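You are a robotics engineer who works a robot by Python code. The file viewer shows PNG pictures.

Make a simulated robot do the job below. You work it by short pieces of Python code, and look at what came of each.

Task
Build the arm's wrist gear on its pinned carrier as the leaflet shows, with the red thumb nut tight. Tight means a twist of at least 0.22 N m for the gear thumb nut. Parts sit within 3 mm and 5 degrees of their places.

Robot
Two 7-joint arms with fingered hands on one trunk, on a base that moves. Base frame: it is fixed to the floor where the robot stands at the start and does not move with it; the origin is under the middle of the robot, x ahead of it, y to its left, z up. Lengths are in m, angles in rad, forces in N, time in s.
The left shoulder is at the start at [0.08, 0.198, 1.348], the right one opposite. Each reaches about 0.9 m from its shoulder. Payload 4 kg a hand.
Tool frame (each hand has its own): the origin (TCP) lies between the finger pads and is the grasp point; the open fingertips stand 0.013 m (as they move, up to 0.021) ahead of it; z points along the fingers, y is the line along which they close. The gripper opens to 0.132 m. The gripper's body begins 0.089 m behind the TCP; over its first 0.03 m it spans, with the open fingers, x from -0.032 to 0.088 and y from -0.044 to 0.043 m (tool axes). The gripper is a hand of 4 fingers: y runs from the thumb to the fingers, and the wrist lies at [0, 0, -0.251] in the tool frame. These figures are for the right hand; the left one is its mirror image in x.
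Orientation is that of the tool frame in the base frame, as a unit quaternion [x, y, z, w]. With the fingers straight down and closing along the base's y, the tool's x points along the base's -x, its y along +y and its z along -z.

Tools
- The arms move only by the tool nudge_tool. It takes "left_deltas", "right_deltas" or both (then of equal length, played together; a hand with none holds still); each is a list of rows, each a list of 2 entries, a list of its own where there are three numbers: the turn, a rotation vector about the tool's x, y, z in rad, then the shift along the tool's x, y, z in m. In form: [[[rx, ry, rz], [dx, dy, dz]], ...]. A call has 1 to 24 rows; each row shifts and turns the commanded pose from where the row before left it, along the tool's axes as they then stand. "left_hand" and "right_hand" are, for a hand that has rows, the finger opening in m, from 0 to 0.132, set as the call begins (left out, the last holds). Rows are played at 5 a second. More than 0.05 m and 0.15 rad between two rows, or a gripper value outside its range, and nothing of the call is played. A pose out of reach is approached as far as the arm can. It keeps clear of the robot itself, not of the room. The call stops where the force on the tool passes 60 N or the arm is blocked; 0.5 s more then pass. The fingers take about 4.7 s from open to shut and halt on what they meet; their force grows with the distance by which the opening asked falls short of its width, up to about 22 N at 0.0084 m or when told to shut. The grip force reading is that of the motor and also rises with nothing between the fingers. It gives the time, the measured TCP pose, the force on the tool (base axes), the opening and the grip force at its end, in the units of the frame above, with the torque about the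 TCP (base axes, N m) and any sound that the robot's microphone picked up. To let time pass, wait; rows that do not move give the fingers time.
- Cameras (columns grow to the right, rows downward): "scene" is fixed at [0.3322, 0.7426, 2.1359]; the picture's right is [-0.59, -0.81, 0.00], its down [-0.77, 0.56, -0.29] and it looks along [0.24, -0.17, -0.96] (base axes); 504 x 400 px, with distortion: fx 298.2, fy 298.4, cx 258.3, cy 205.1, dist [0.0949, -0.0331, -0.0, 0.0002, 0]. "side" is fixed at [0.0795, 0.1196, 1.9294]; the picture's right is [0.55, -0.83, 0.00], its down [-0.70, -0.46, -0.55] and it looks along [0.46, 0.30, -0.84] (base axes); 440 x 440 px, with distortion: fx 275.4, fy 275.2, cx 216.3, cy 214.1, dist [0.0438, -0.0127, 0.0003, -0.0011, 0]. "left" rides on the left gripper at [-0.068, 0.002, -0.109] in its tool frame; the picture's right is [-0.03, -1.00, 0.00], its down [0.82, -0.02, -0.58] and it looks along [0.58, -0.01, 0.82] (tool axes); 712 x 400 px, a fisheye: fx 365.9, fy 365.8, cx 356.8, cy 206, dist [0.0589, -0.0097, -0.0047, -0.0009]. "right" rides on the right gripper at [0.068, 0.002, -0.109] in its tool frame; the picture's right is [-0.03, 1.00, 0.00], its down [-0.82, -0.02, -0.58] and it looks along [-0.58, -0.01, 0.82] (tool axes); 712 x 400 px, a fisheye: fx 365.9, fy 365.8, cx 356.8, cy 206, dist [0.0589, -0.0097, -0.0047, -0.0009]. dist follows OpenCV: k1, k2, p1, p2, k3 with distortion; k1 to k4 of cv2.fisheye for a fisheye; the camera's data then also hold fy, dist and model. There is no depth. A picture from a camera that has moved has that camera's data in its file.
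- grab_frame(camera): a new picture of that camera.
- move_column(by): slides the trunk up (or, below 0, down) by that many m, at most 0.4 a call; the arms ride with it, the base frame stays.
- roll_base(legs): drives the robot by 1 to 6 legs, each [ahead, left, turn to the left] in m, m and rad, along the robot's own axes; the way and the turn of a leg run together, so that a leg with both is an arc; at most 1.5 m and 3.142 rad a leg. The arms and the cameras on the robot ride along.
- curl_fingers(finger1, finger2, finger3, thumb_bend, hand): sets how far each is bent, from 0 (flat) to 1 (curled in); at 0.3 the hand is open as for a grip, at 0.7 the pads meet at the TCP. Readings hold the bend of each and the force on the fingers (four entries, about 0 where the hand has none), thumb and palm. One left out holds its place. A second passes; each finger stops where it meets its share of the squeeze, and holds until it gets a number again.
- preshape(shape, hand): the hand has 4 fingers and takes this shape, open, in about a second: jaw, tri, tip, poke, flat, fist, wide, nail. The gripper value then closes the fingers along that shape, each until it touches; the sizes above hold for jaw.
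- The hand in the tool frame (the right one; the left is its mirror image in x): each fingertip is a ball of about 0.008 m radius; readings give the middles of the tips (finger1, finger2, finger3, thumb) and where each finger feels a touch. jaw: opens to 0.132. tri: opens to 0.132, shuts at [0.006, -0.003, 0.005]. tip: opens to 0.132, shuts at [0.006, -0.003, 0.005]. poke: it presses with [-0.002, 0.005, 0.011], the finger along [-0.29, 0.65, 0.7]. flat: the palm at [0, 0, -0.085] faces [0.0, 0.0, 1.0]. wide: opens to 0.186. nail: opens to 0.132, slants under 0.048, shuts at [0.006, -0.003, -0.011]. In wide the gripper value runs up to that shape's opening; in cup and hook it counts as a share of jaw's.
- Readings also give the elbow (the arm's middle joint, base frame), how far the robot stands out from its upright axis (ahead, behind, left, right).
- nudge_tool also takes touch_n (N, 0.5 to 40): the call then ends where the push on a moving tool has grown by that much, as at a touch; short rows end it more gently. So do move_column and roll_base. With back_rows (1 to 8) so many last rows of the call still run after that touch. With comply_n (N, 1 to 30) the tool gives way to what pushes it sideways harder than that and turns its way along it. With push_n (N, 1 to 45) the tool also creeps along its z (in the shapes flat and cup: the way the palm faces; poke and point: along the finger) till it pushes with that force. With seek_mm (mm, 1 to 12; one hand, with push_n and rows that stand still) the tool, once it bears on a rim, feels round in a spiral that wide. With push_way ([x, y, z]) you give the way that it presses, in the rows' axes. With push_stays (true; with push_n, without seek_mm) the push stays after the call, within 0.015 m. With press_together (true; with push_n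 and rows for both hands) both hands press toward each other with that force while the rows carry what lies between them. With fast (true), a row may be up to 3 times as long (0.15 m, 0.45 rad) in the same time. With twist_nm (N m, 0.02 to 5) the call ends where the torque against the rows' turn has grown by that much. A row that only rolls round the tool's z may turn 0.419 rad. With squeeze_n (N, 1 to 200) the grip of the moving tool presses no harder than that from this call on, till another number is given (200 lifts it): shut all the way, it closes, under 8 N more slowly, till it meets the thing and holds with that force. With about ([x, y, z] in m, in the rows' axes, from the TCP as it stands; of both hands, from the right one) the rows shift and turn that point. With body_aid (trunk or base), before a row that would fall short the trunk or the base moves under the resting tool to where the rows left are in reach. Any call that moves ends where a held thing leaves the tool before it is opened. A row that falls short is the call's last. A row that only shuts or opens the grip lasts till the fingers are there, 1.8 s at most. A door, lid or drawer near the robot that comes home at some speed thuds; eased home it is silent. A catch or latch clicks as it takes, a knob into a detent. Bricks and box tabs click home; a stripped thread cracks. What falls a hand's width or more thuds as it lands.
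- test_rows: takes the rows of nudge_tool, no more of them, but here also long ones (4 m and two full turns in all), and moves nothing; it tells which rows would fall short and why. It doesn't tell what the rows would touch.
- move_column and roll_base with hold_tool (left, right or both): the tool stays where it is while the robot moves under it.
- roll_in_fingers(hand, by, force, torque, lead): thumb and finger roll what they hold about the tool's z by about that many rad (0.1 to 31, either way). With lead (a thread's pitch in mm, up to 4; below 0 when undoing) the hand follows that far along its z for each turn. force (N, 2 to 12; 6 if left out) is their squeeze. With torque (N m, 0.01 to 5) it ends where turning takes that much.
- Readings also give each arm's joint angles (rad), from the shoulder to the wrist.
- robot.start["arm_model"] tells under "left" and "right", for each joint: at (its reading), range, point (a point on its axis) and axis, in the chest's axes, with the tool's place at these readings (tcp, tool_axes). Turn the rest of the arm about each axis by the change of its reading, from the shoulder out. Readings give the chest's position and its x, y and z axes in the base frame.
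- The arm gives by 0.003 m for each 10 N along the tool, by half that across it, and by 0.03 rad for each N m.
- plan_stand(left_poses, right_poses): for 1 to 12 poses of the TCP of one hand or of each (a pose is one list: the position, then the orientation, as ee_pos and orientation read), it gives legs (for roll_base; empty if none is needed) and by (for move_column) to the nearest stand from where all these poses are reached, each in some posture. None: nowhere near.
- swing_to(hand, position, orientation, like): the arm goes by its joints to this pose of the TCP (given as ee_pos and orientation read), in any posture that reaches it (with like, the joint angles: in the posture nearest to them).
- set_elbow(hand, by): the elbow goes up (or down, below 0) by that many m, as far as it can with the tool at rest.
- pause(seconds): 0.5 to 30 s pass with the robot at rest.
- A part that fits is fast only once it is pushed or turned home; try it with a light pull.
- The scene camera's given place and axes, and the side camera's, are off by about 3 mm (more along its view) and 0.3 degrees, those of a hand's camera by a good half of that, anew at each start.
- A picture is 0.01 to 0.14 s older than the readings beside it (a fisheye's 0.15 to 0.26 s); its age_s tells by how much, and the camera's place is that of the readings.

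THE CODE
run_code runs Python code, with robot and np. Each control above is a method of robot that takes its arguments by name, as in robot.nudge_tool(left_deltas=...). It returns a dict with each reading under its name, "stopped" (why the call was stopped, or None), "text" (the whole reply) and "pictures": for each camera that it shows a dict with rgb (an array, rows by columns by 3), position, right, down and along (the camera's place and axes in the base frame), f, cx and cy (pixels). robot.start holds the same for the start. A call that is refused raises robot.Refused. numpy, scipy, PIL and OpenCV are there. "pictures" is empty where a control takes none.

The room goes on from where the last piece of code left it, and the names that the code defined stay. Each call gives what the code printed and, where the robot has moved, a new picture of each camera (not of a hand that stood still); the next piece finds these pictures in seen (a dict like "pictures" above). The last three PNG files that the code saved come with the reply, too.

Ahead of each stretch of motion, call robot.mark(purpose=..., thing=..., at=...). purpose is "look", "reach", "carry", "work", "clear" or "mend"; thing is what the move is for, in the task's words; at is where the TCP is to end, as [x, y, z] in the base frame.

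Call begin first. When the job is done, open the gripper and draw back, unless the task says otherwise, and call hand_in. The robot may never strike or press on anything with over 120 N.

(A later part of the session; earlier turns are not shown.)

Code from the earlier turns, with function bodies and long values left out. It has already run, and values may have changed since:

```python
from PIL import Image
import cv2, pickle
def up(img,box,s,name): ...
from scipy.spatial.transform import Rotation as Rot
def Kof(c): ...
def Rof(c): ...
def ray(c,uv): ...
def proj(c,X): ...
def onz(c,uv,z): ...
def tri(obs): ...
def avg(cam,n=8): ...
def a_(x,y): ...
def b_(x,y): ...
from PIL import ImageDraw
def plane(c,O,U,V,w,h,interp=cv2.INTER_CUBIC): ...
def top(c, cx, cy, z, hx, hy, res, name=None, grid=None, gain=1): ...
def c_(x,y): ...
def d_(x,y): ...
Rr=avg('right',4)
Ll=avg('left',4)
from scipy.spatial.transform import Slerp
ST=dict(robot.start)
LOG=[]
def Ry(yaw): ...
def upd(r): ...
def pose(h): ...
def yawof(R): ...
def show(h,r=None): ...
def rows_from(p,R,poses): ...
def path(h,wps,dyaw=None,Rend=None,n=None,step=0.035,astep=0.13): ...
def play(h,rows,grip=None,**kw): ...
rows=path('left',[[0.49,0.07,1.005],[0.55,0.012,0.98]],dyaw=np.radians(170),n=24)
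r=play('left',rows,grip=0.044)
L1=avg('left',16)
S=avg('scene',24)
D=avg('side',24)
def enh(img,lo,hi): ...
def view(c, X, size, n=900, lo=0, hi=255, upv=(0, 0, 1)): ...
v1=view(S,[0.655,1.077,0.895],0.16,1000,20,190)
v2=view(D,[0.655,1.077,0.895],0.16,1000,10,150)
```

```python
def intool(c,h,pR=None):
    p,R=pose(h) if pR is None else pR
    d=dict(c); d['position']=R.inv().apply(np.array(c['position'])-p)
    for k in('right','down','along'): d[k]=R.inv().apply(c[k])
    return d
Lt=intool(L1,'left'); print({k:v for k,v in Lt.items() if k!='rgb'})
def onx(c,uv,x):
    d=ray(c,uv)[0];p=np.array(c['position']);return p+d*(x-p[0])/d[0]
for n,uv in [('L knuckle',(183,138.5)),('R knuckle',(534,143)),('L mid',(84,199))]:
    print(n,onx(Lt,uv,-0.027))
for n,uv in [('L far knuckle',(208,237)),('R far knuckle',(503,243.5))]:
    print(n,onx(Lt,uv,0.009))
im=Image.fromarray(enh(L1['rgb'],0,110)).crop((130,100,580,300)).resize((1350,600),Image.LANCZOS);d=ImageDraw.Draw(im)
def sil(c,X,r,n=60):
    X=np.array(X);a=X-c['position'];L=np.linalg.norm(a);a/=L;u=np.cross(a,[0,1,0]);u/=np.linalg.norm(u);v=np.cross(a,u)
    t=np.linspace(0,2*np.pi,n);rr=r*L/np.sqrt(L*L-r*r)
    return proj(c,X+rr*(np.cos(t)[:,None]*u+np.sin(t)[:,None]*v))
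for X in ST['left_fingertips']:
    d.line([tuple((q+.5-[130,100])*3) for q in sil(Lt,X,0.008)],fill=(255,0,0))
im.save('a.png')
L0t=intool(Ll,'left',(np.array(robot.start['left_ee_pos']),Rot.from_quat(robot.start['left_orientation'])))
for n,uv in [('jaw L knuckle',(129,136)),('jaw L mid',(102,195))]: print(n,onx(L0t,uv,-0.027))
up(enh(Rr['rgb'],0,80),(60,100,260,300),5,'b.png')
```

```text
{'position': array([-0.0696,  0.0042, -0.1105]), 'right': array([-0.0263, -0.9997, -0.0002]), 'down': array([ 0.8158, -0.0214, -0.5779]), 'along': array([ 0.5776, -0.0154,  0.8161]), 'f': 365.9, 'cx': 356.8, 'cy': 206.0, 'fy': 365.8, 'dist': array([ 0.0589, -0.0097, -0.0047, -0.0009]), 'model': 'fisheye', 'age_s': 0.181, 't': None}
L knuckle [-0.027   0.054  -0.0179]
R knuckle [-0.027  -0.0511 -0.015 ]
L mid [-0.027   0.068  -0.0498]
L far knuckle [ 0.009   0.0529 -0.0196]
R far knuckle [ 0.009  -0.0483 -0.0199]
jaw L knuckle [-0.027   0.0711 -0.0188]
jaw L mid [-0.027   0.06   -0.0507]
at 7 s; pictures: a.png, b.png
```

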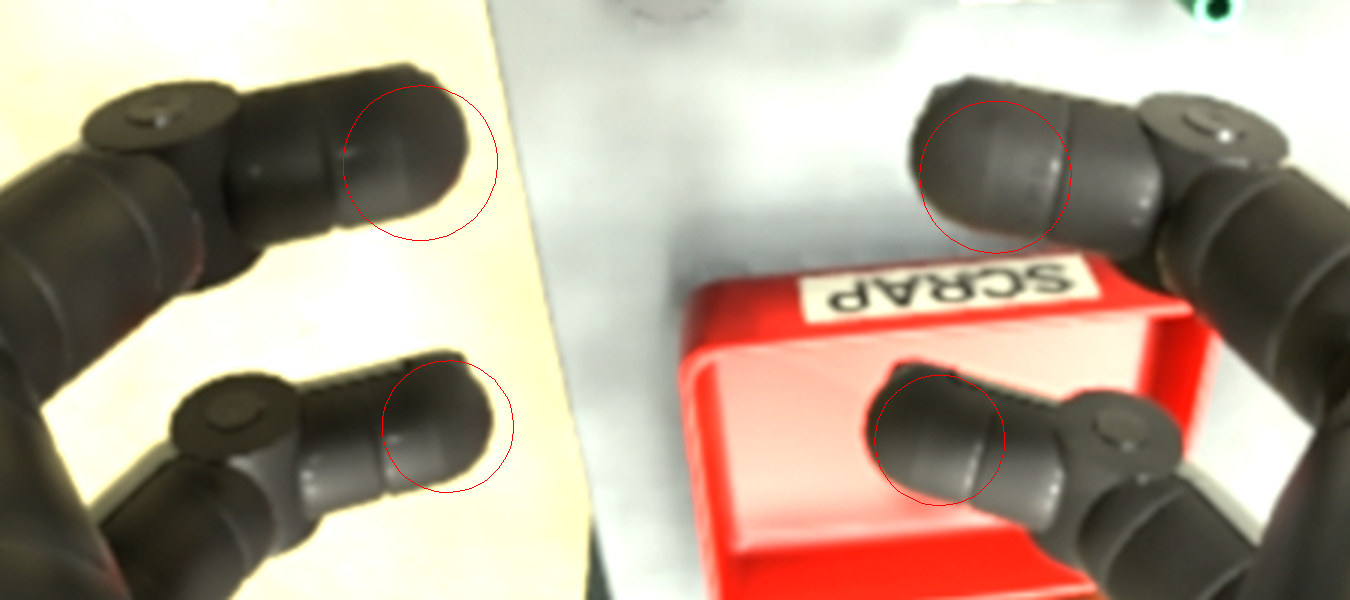

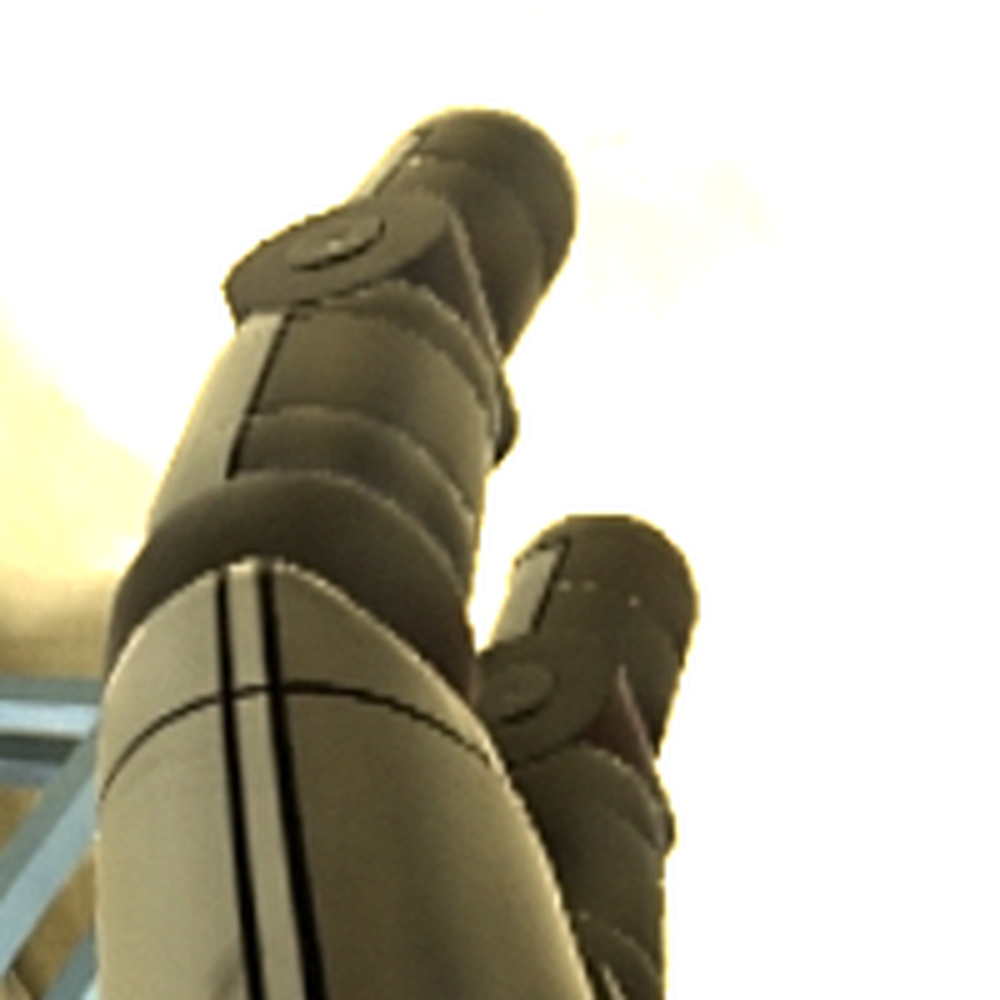

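```python
def Rt(h,yaw_deg,tilt_deg=0):
    return Ry(np.radians(yaw_deg))*Rot.from_rotvec([0,np.radians(tilt_deg)*(1 if h=='right' else -1),0])
def snap(h,n=10):
    c=avg(h,n); c['pose']=pose(h); c['tips']=np.array(ST[h+'_fingertips']); c['time']=ST['t']; return c
L1['pose']=pose('left');L1['tips']=np.array(ST['left_fingertips'])
Ll['pose']=(np.array(robot.start['left_ee_pos']),Rot.from_quat(robot.start['left_orientation']));Ll['tips']=np.array(robot.start['left_fingertips'])
Rr['pose']=(np.array(robot.start['right_ee_pos']),Rot.from_quat(robot.start['right_orientation']));Rr['tips']=np.array(robot.start['right_fingertips'])
PF={'left':np.array([0.018,0,0.006]),'right':np.array([-0.018,0,0.006])}
Rg=Rt('left',80,20); tgt=np.array([0.5495,0.0085,0.915])-Rg.apply(PF['left']); print(tgt)
rows=path('left',[[0.552,0.015,0.965],tgt],Rend=Rg,n=16)
t=robot.test_rows(left_deltas=rows); print(t['text'])
if t['text'].startswith('every row'):
    robot.mark(purpose='reach',thing='black eccentric cam',at=tgt.tolist())
    upd(robot.preshape(shape='jaw',hand='left'))
    # stay above the tubes while the fingers are still wide
    p,R=pose('left'); n=18; u=np.cumsum([.4,.8]+[1]*(n-4)+[.8,.4]);u/=u[-1]
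    sl=Slerp([0,1],Rot.concatenate([R,Rg]))
    poses=[(p+(tgt-p)*np.array([x,x**2,x**3]),sl(min(1,x*1.15))) for x in u]
    r=play('left',rows_from(p,R,poses),grip=0.038); show('left',r)
    L2=snap('left'); up(L2['rgb'],(0,0,712,400),2,'a.png')
```

```text
[0.5521 0.0231 0.9268]
every row is in reach
left fingertips at the last pose, as now bent (base frame): [[0.523, 0.04, 0.944], [0.517, 0.007, 0.932], [0.577, -0.004, 0.932], [0.582, 0.03, 0.943]]
t 11.5 stop None left p [0.5509 0.0219 0.9268] yaw 80.2 z [ 0.0613  0.3428 -0.9374]
  F [-0.3, -0.9, 0.0] T [0.02, -0.06, 0.0] w 0.0377 gf 0.0 ff [0.0, 0.0, 0.0, 0.0, 0.1, 0.0]
  tips [[-0.0177, 0.027, 0.0048], [0.0176, 0.0265, 0.0052], [0.0174, -0.0271, 0.0051], [-0.0182, -0.0275, 0.0046]] bend [0.59, 0.59, 0.59, 0.58]
  q [-0.522, 0.267, 1.012, 0.394, 2.004, 2.234, -0.499] elbow [0.2675, 0.0892, 1.169] chest [0.0036, -0.0009, 1.3441]
  | left joints allow a turn about the tool's z of: [2.618, -3.84]
at 12 s; pictures: scene, left, side, a.png
```

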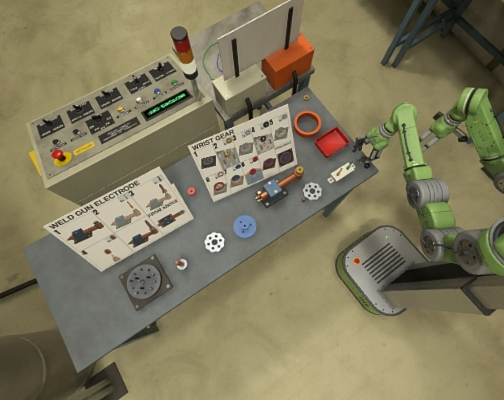

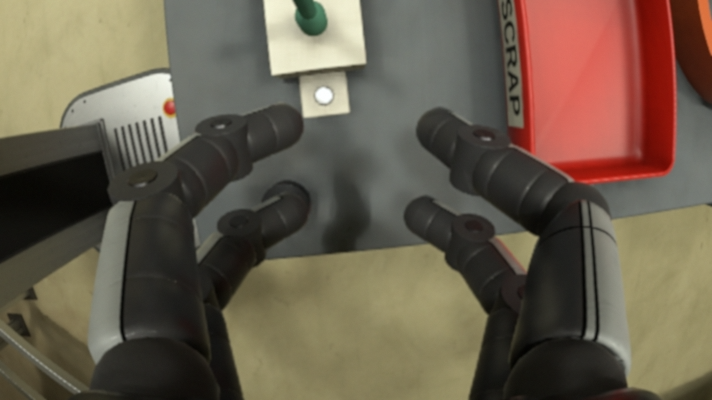

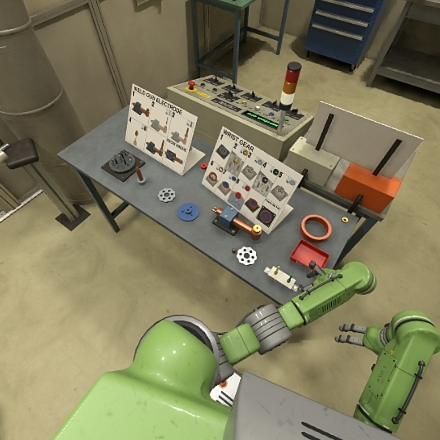

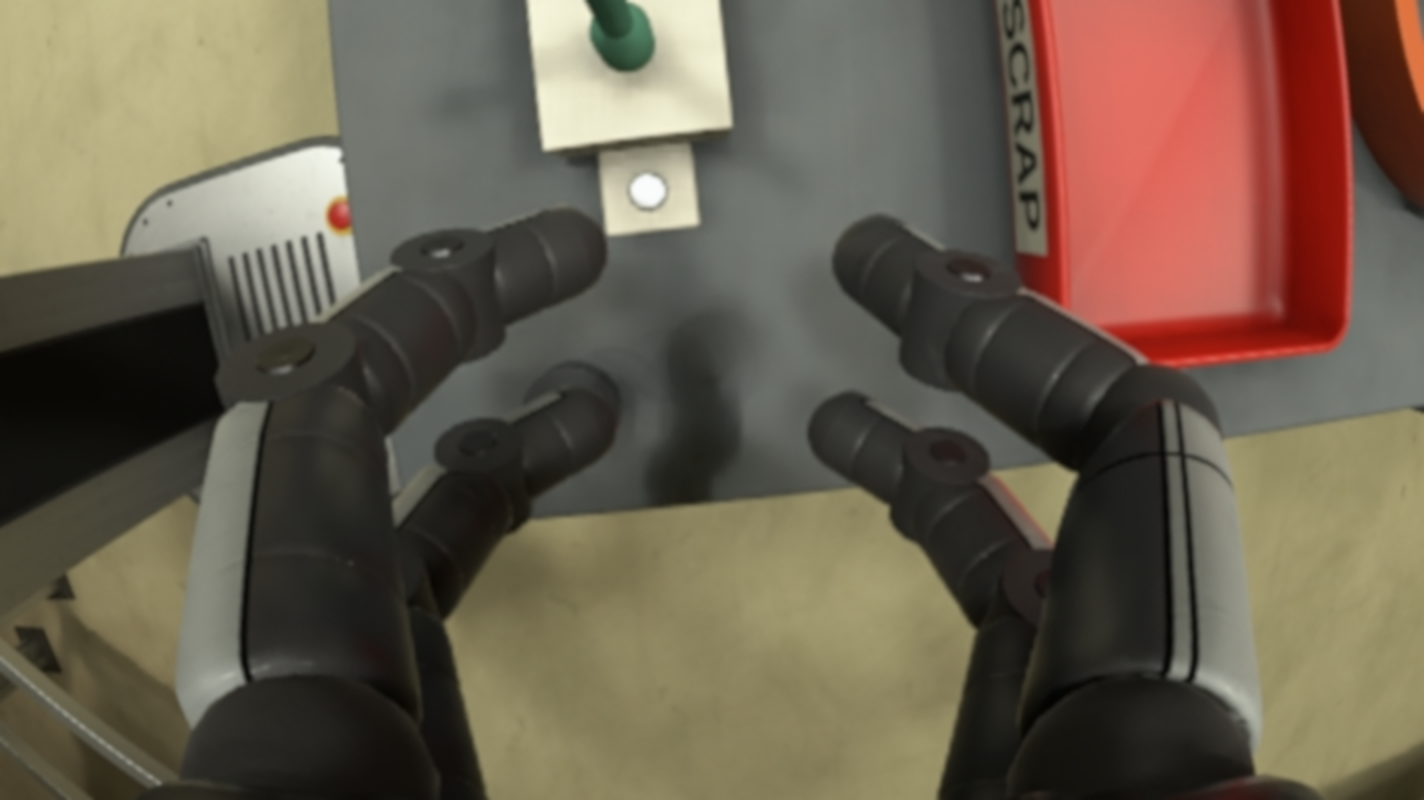

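```python
S2=avg('scene',8);D2=avg('side',8)
W=Image.new('RGB',(1400,1400))
for i,(c,b) in enumerate([(S,(290,110,390,210)),(S2,(290,110,390,210)),(D,(240,225,340,325)),(D2,(240,225,340,325))]):
    W.paste(Image.fromarray(c['rgb']).crop(b).resize((700,700),Image.LANCZOS),((i%2)*700,(i//2)*700))
W.save('a.png')
print('bolt',tri([(L1,(424.5,58.5)),(L2,(323.5,94.8))]))
print('tabcorner',tri([(L1,(409.3,77.8)),(L2,(349.5,112.5))]))
print('blkcorner',tri([(L1,(450.5,99.5)),(L2,(366,64))]))
print(onz(L2,(287,204),0.872))
df=np.abs(S2['rgb'].astype(float)-S['rgb']).max(2); up(np.clip(df*4,0,255).astype(np.uint8),(0,0,504,400),2.5,'b.png')
top(L2,0.52,0.015,0.872,0.04,0.04,0.00008,'c.png',0.01,2.2)
print(LOG[-2]['text'][:600])
```

```text
bolt (array([0.5395, 0.0577, 0.8537]), [array([ 0.92, -0.38]), array([0.54, 1.07])])
tabcorner (array([0.5518, 0.0464, 0.8526]), [array([ 0.41, -0.2 ]), array([0.27, 0.49])])
blkcorner (array([0.5633, 0.0691, 0.8717]), [array([ 0.19, -0.07]), array([0.12, 0.24])])
[0.5129 0.0058 0.872 ]
t: 7.6
left_ee_pos: [0.5518, 0.0135, 0.9803]
left_orientation: [0.996, -0.088, 0.0, 0.0]
left_ft_force: [-0.2, 0.5, -0.6]
left_ft_torque: [0.01, 0.02, 0.02]
left_width: 0.1228
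left_grip_force: 0.1
left_shape: jaw
left_bend: [0.31, 0.31, 0.31, 0.33]
left_finger forces: [0.0, 0.0, 0.1, 0.1, 0.0, 0.0]
left_fingertips: [[-0.0182, 0.0717, 0.0058], [0.018, 0.0725, 0.0065], [0.0174, -0.0724, 0.0061], [-0.0175, -0.0723, 0.0065]]
left_joint angles: [-0.375, 0.241, 0.916, 0.815, 2.082, 2.594, 0.71]
left_elbow: [0.2743, 0.1191, 1.1496]
right_ee_pos: [0.4212, -0.1834, 1.0118]
right_orientation: [0.0, 1.0,
at 12 s; pictures: a.png, b.png, c.png
```

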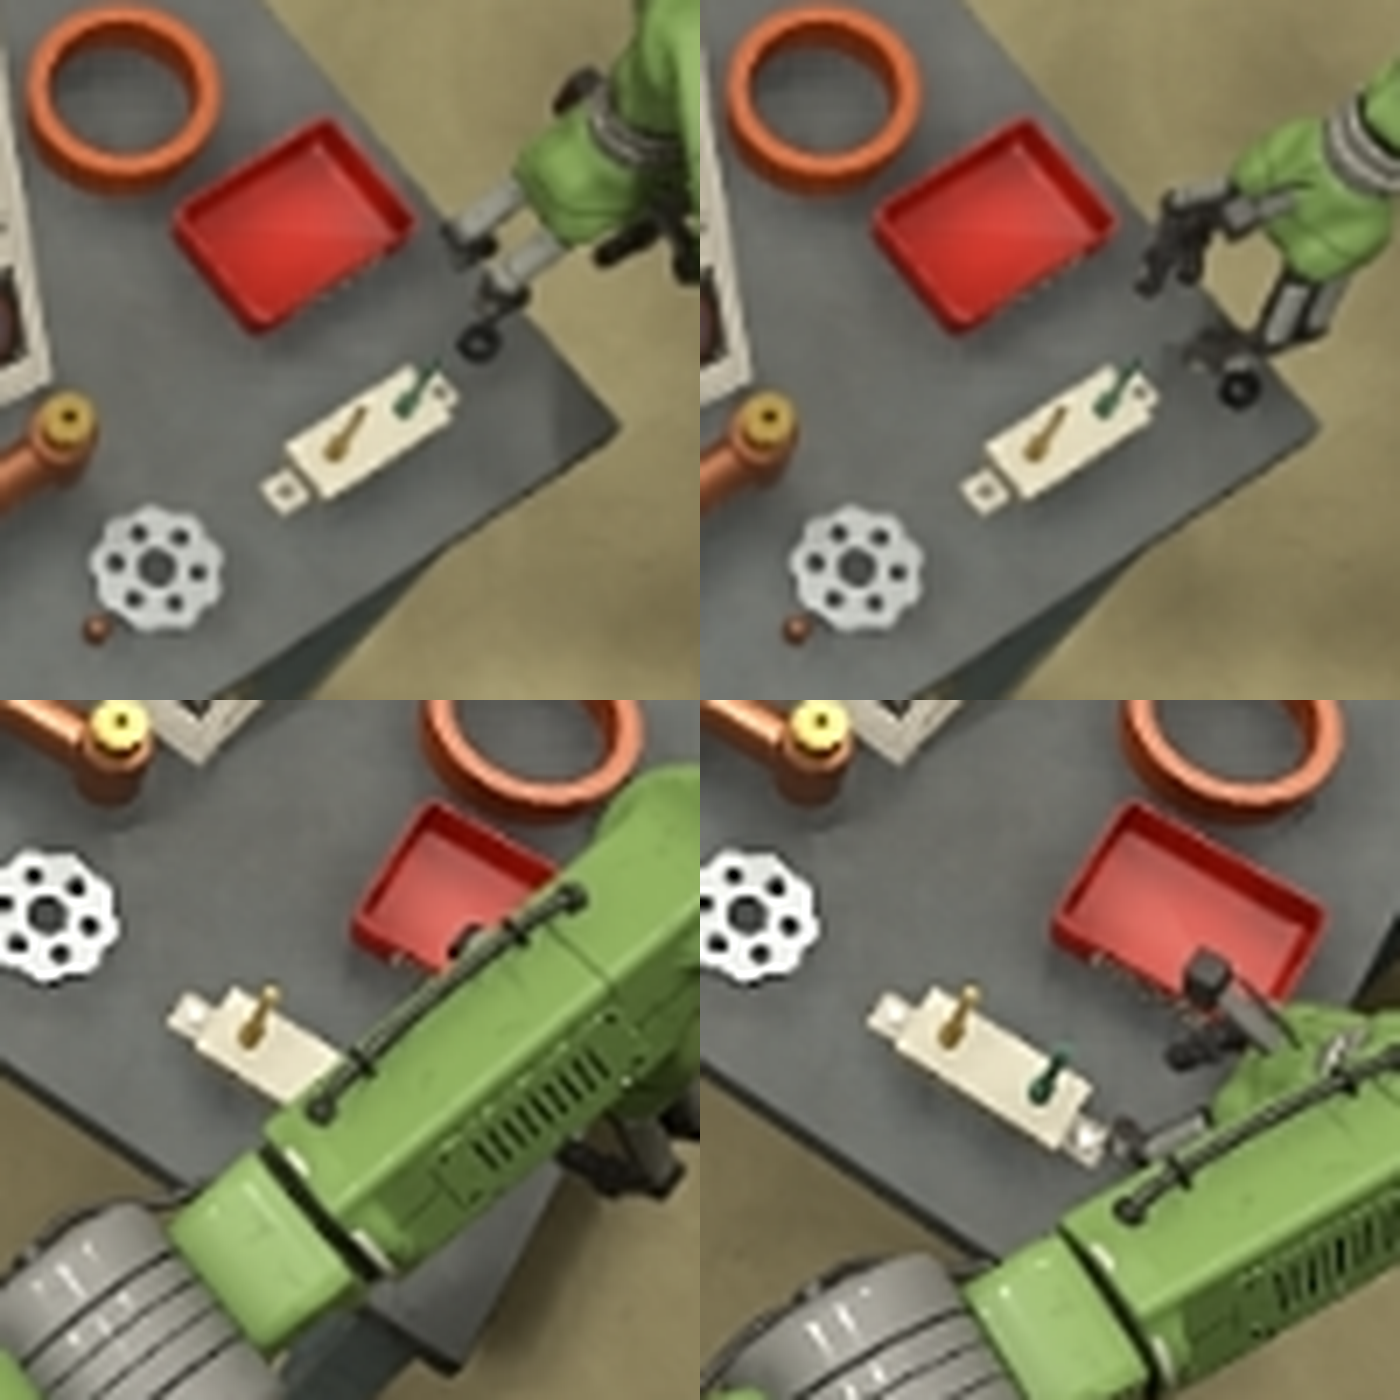

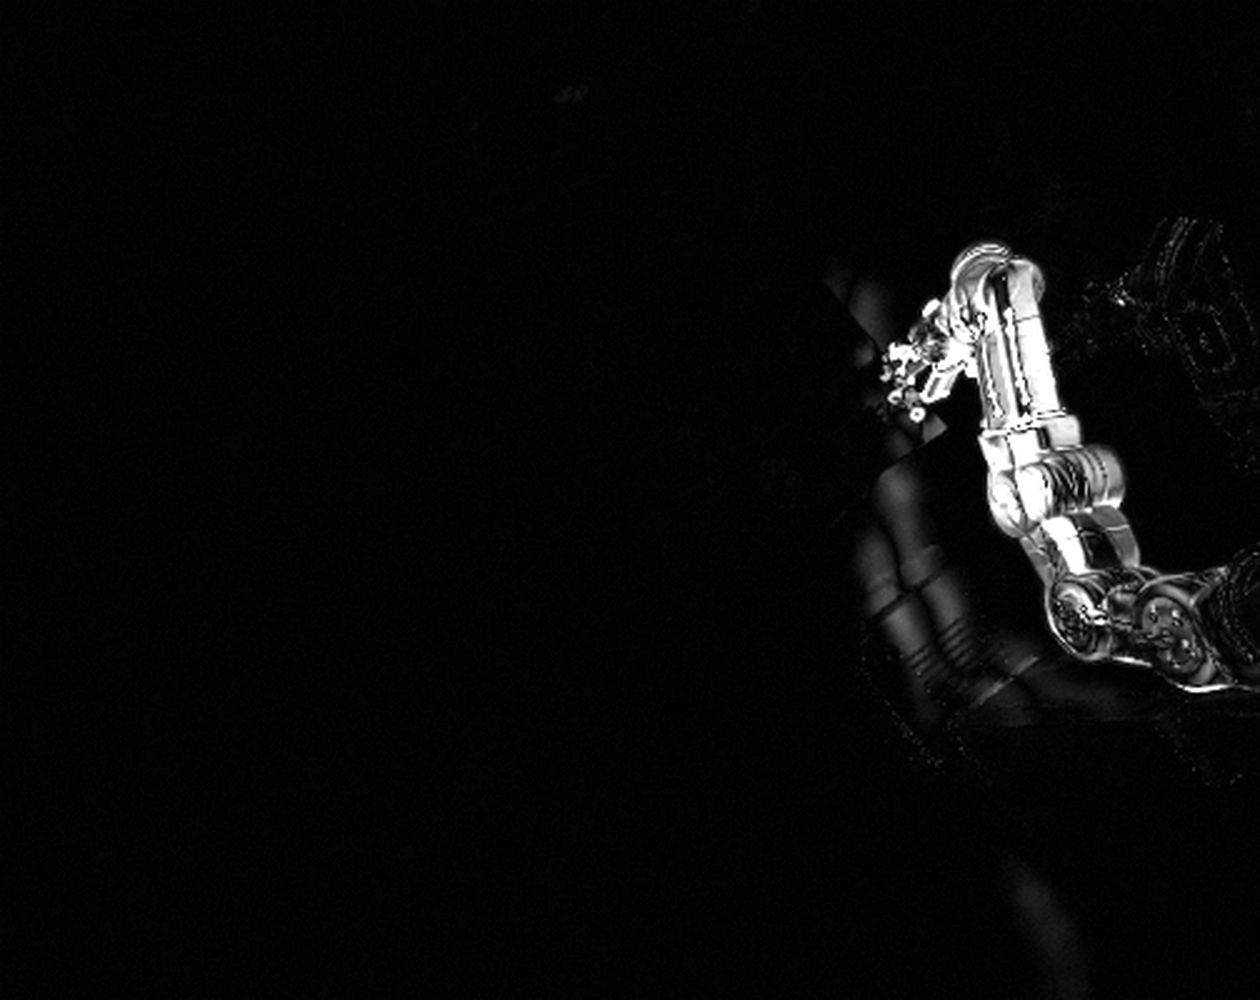

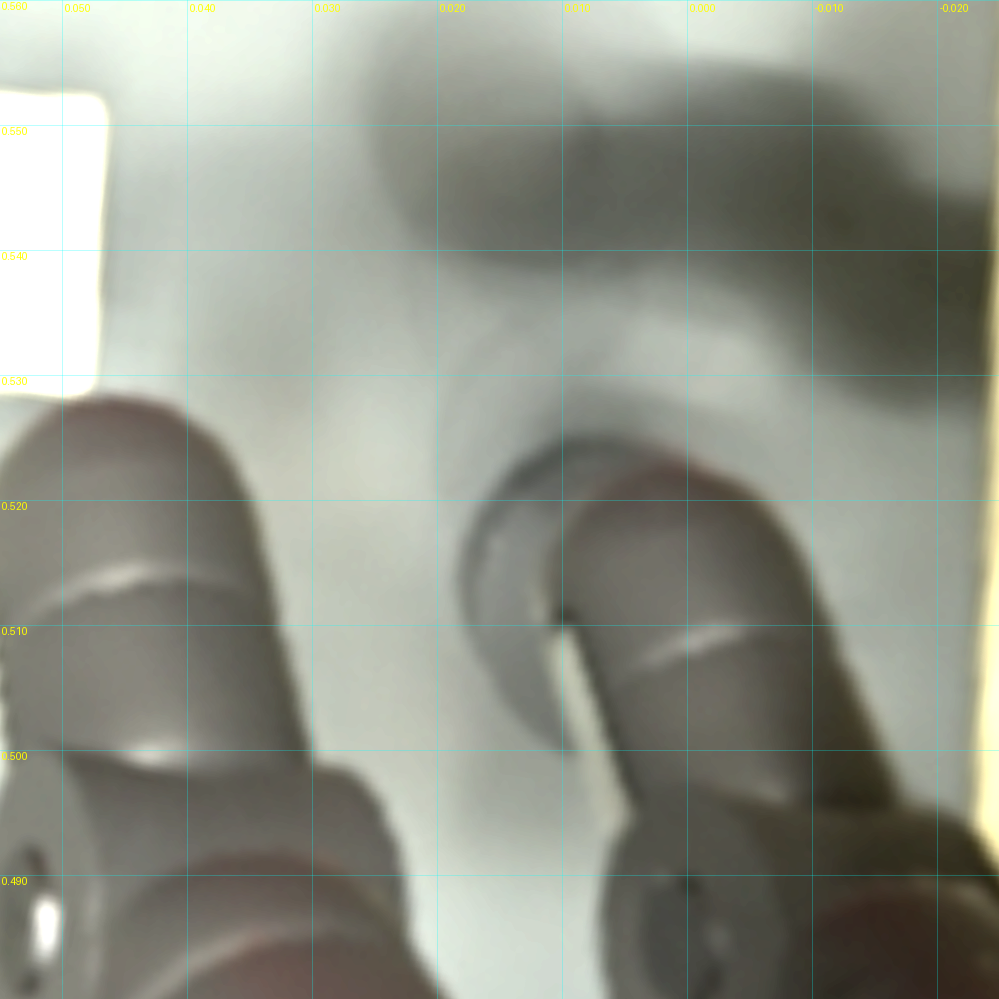

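```python
from scipy.optimize import least_squares
from scipy.ndimage import map_coordinates, gaussian_filter
# nominal camera-in-tool from the data
def camtool(c): 
    p,R=c['pose']; return R.inv().apply(np.array(c['position'])-p), R.inv()*Rot.from_matrix(Rof(c))
for c in (Ll,L1,L2,Rr): t,Rc=camtool(c); print(t,Rc.as_rotvec())
R2=snap('right',2); print(camtool(R2)[0],R2['position'],Rr['position'])
Rg=Rt('left',80,20); PF={'left':np.array([0.018,0,0.005]),'right':np.array([-0.018,0,0.005])}
print(onz(L2,(287,204),0.858))
tgt=np.array([0.512,0.003,0.888])-Rg.apply(PF['left'])
robot.mark(purpose='reach',thing='black eccentric cam',at=tgt.tolist())
r=play('left',path('left',[tgt],Rend=Rg,n=5)); show('left',r)
L3=snap('left',12); up(L3['rgb'],(0,0,712,400),2,'a.png'); print(tgt,camtool(L3)[0])
top(L3,0.512,0.003,0.858,0.025,0.025,0.00005,'b.png',0.005,2.2)
print('bolt',tri([(L1,(424.5,58.5)),(L2,(323.5,94.8))]))
```

```text
[-0.068   0.0033 -0.1107] [-0.4757  0.4911 -1.5447]
[-0.0696  0.0042 -0.1105] [-0.4776  0.4907 -1.5416]
[-0.0691  0.0015 -0.1099] [-0.4806  0.493  -1.5404]
[ 0.069   0.0023 -0.1097] [-0.479  -0.4923  1.5395]
[ 0.069   0.0021 -0.1097] [ 0.3524 -0.1815  1.1216] [ 0.3523 -0.181   1.1219]
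[0.5097 0.0025 0.858 ]
t 13.3 stop None left p [0.5142 0.0171 0.8987] yaw 80.3 z [ 0.055   0.3351 -0.9406]
  F [-0.2, 0.0, -0.4] T [0.01, 0.0, 0.04] w 0.0377 gf 0.0 ff [0.0, 0.0, 0.0, 0.0, 0.1, 0.0]
  tips [[-0.0177, 0.027, 0.0048], [0.0176, 0.0265, 0.0052], [0.0174, -0.0271, 0.0051], [-0.0182, -0.0275, 0.0046]] bend [0.59, 0.59, 0.59, 0.58]
  q [-0.564, 0.106, 1.075, 0.463, 2.033, 2.21, -0.435] elbow [0.2395, 0.0992, 1.1484] chest [0.0029, -0.001, 1.3456]
  | left joints allow a turn about the tool's z of: [2.618, -3.84]
[0.5146 0.018  0.8989] [-0.0684  0.0028 -0.1106]
bolt (array([0.5395, 0.0577, 0.8537]), [array([ 0.92, -0.38]), array([0.54, 1.07])])
at 13 s; pictures: scene, left, side, a.png, b.png
```

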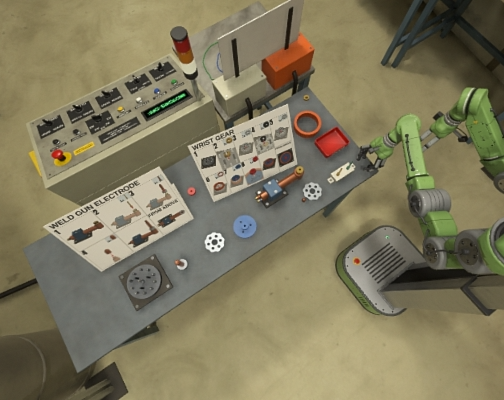

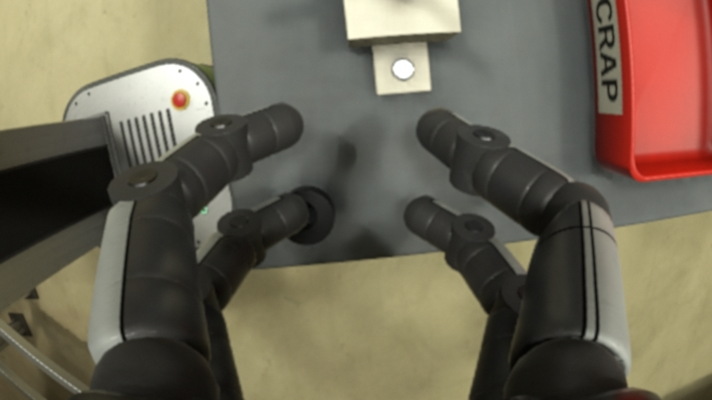

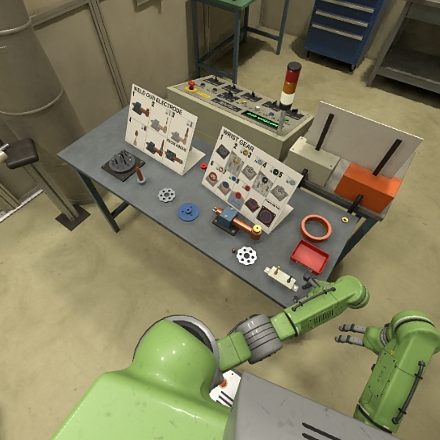

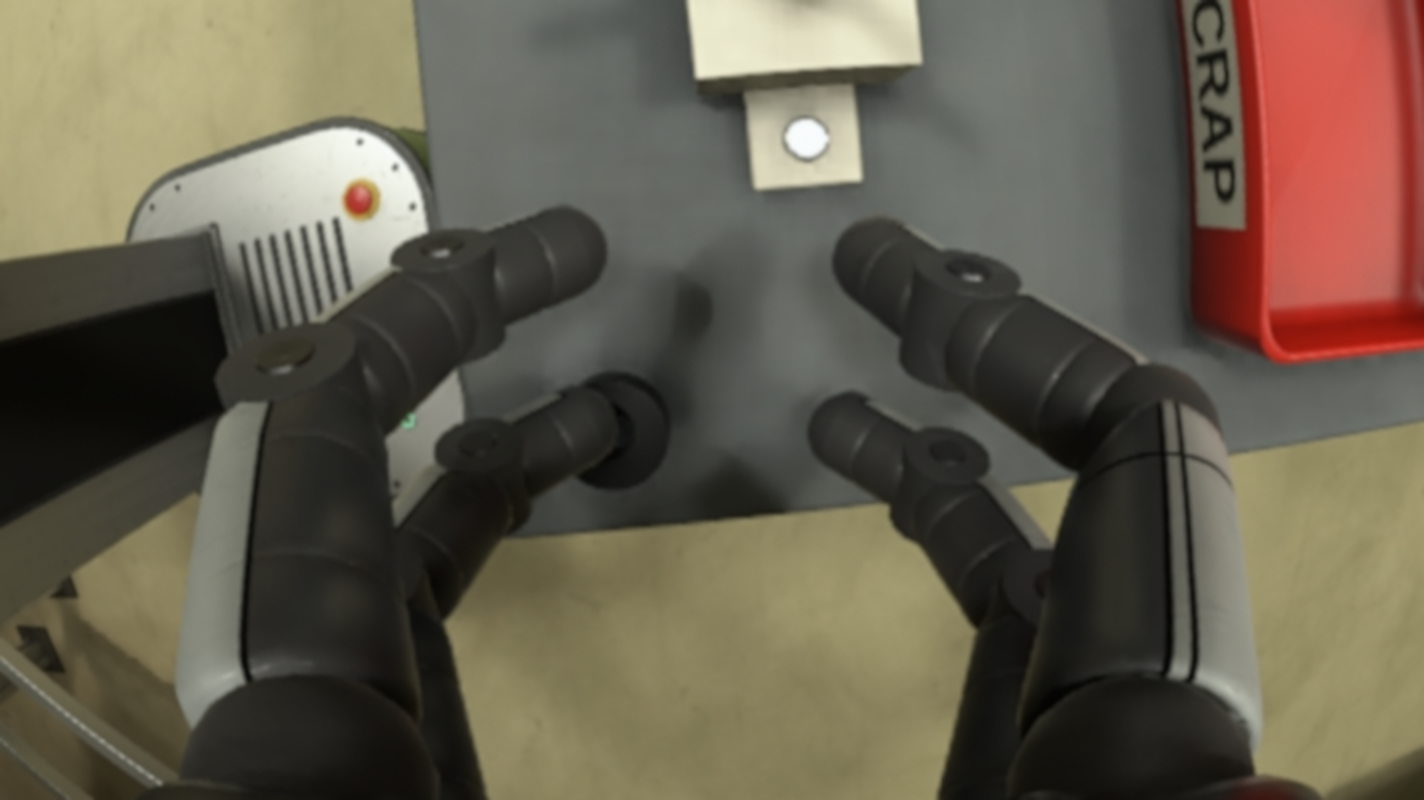

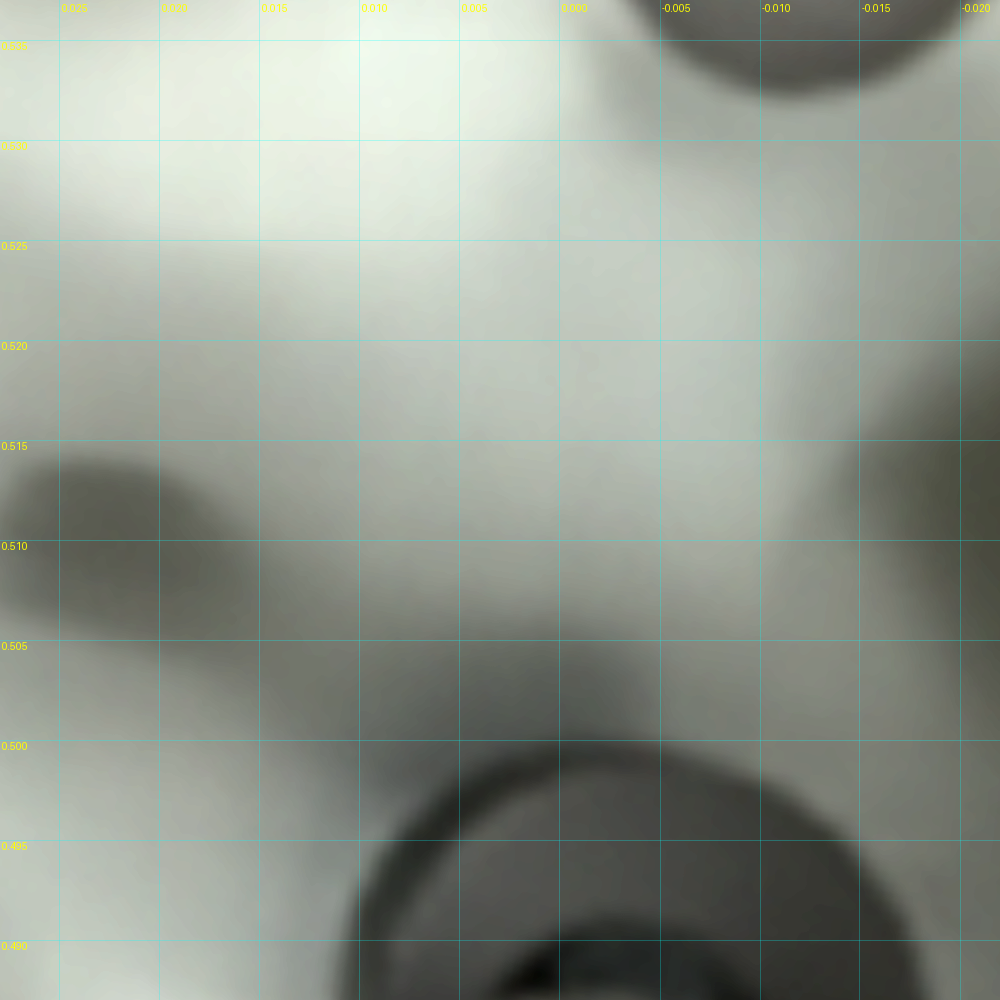

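```python
A=LOG[-1]['pictures'];B=LOG[-2]['pictures']
print({k:v['age_s'] for k,v in A.items()},{k:v['age_s'] for k,v in B.items()})
g=robot.grab_frame(camera='scene'); print(g['text'][:200]); S3=g['pictures']['scene']
W=Image.new('RGB',(1500,1000))
lst=[S,B.get('scene',S2),S2,A.get('scene',S3),seen['scene'],S3]
for i,c in enumerate(lst):
    W.paste(top(c,0.52,0.0,0.86,0.08,0.08,0.00032,None,0.02,1.5),((i%3)*500,(i//3)*500))
W.save('a.png')
W=Image.new('RGB',(1500,750))
for i,c in enumerate([A.get('left',L3),L3]):
    W.paste(top(c,0.485,-0.004,0.858,0.0375,0.0375,0.0001,None,0.01,2.2),(i*750,0))
W.save('b.png')
print('bolt',tri([(L1,(424.5,58.5)),(L2,(323.5,94.8)),(L3,(403,68.7))]))
```

```text
{} {}
taken
bolt (array([0.54  , 0.0578, 0.855 ]), [array([1.43, 0.71]), array([1.18, 0.7 ]), array([-2.23,  1.14])])
at 13 s; pictures: a.png, b.png
```

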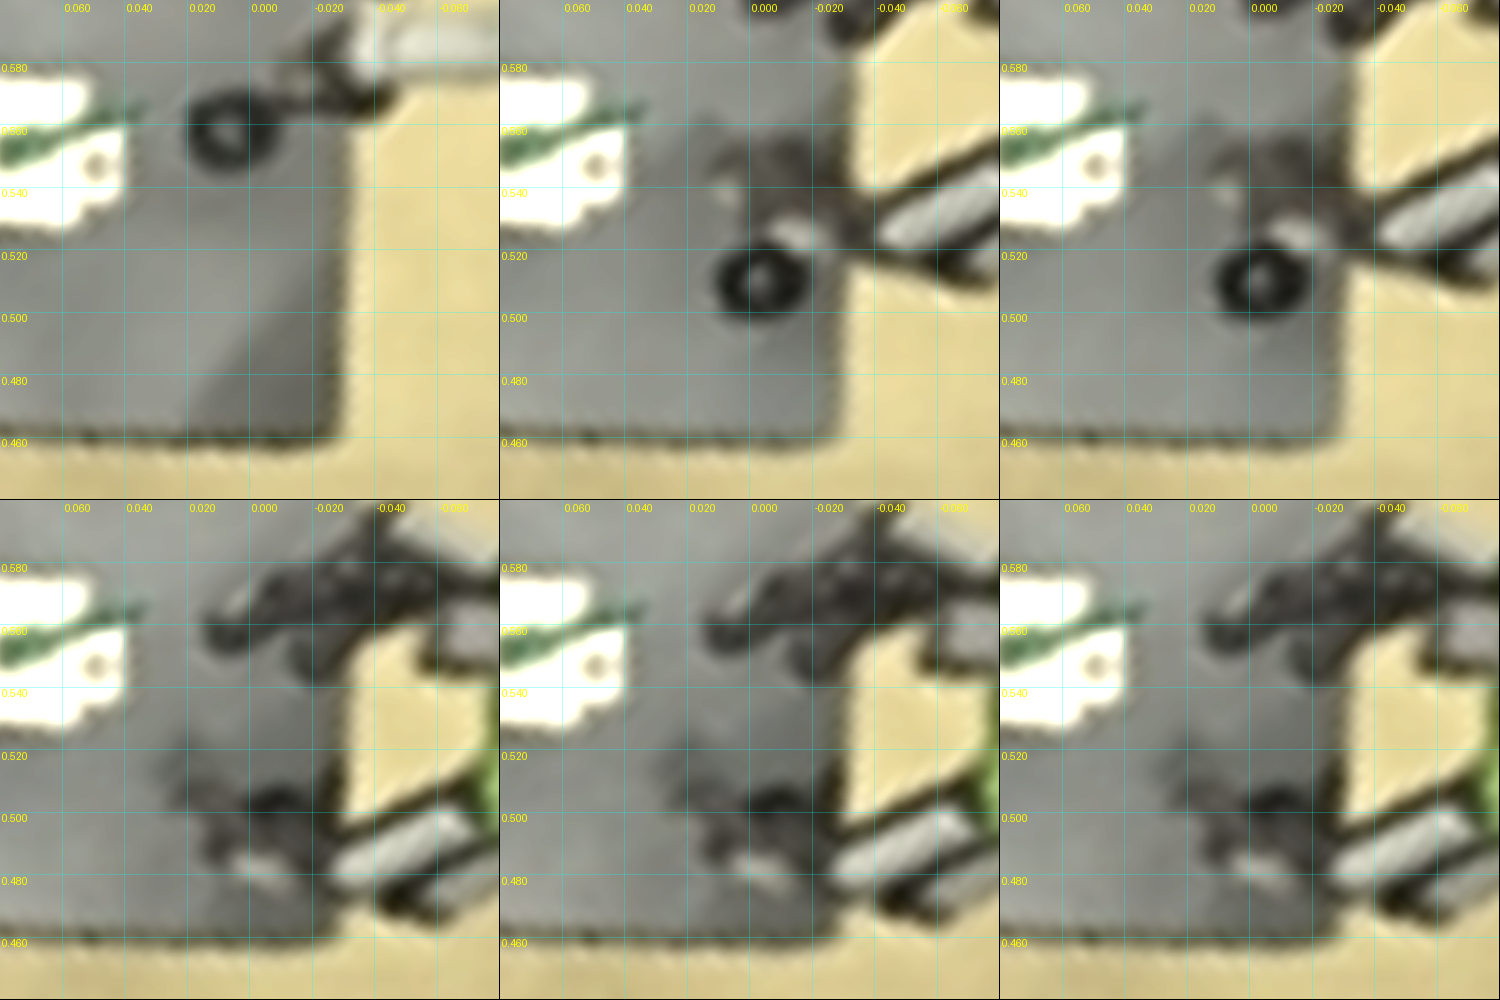

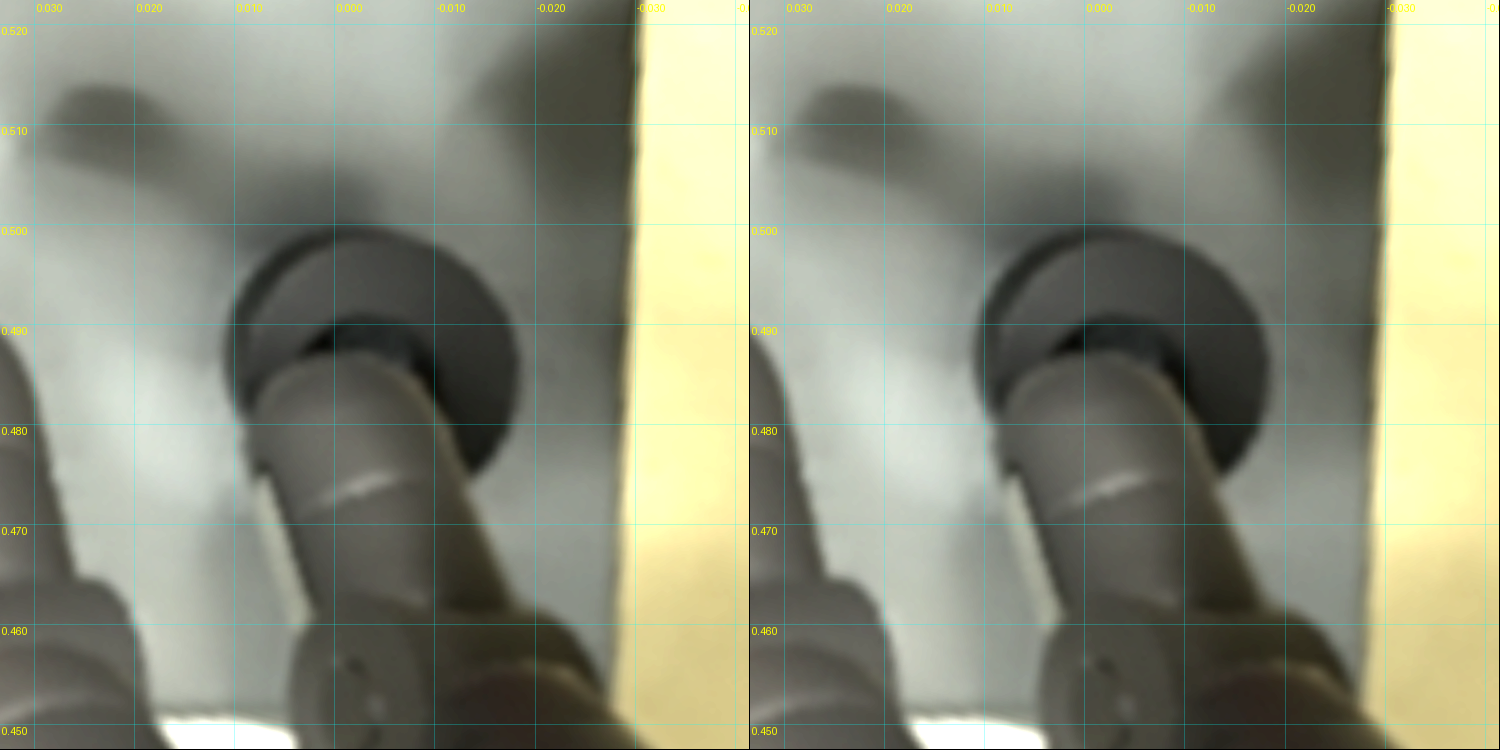

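```python
r=upd(robot.pause(seconds=0.5)); show('left',r)
L4=snap('left',6)
W=Image.new('RGB',(1500,750))
for i,c in enumerate([L3,L4]):
    W.paste(top(c,0.485,-0.004,0.858,0.0375,0.0375,0.0001,None,0.01,2.2),(i*750,0))
W.save('b.png')
```

```text
t 13.8 stop None left p [0.5142 0.0171 0.8989] yaw 80.3 z [ 0.055   0.3351 -0.9406]
  F [0.2, -0.5, -1.4] T [0.0, 0.01, -0.01] w 0.0377 gf 0.1 ff [0.1, 0.1, 0.1, 0.0, 0.0, 0.0]
  tips [[-0.0177, 0.027, 0.0048], [0.0176, 0.0265, 0.0052], [0.0174, -0.0271, 0.0051], [-0.0182, -0.0275, 0.0046]] bend [0.59, 0.59, 0.59, 0.58]
  q [-0.564, 0.106, 1.075, 0.461, 2.033, 2.211, -0.435] elbow [0.2395, 0.0992, 1.1484] chest [0.0029, -0.001, 1.3456]
at 14 s; pictures: scene, side, b.png
```

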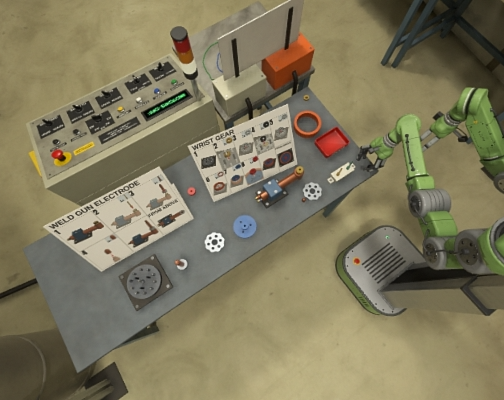

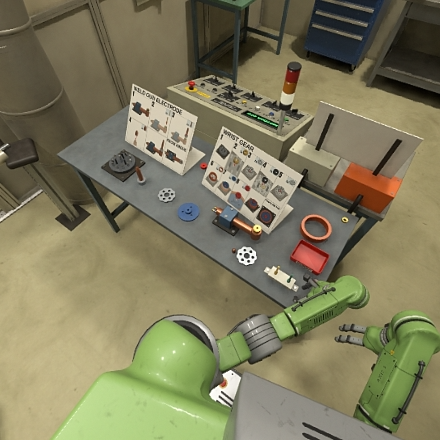

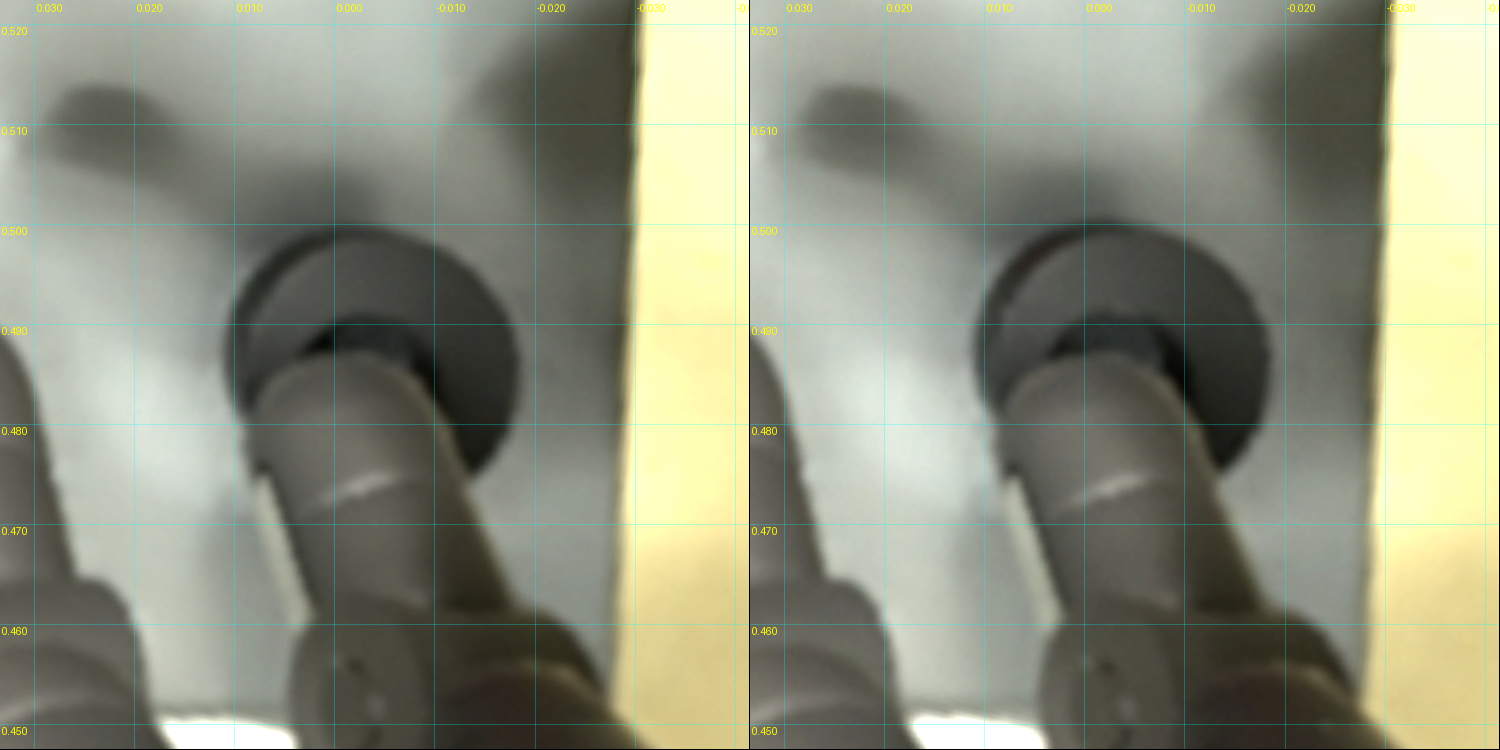

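```python
tgt=np.array([0.4865,-0.004,0.882])-Rg.apply(PF['left'])
robot.mark(purpose='reach',thing='black eccentric cam',at=tgt.tolist())
r=play('left',path('left',[tgt],Rend=Rg,n=3)); show('left',r)
L5=snap('left',12); up(L5['rgb'],(0,0,712,400),2,'a.png'); print(tgt,camtool(L5)[0])
top(L5,0.4865,-0.004,0.858,0.025,0.025,0.00005,'b.png',0.005,2.5)
```

```text
t 14.8 stop None left p [0.4882 0.0105 0.8932] yaw 79.8 z [ 0.059   0.3318 -0.9415]
  F [0.0, 0.5, -0.1] T [-0.03, 0.01, 0.03] w 0.0377 gf 0.0 ff [0.0, 0.1, 0.0, 0.0, 0.0, 0.0]
  tips [[-0.0177, 0.027, 0.0048], [0.0176, 0.0265, 0.0052], [0.0174, -0.0271, 0.0051], [-0.0182, -0.0275, 0.0046]] bend [0.59, 0.59, 0.59, 0.58]
  q [-0.602, 0.009, 1.134, 0.506, 2.019, 2.236, -0.424] elbow [0.2182, 0.105, 1.1427] chest [0.0027, -0.001, 1.3456]
  | left joints allow a turn about the tool's z of: [2.793, -3.84]
[0.4891 0.011  0.8929] [-0.0693  0.0007 -0.109 ]
at 15 s; pictures: scene, left, side, a.png, b.png
```

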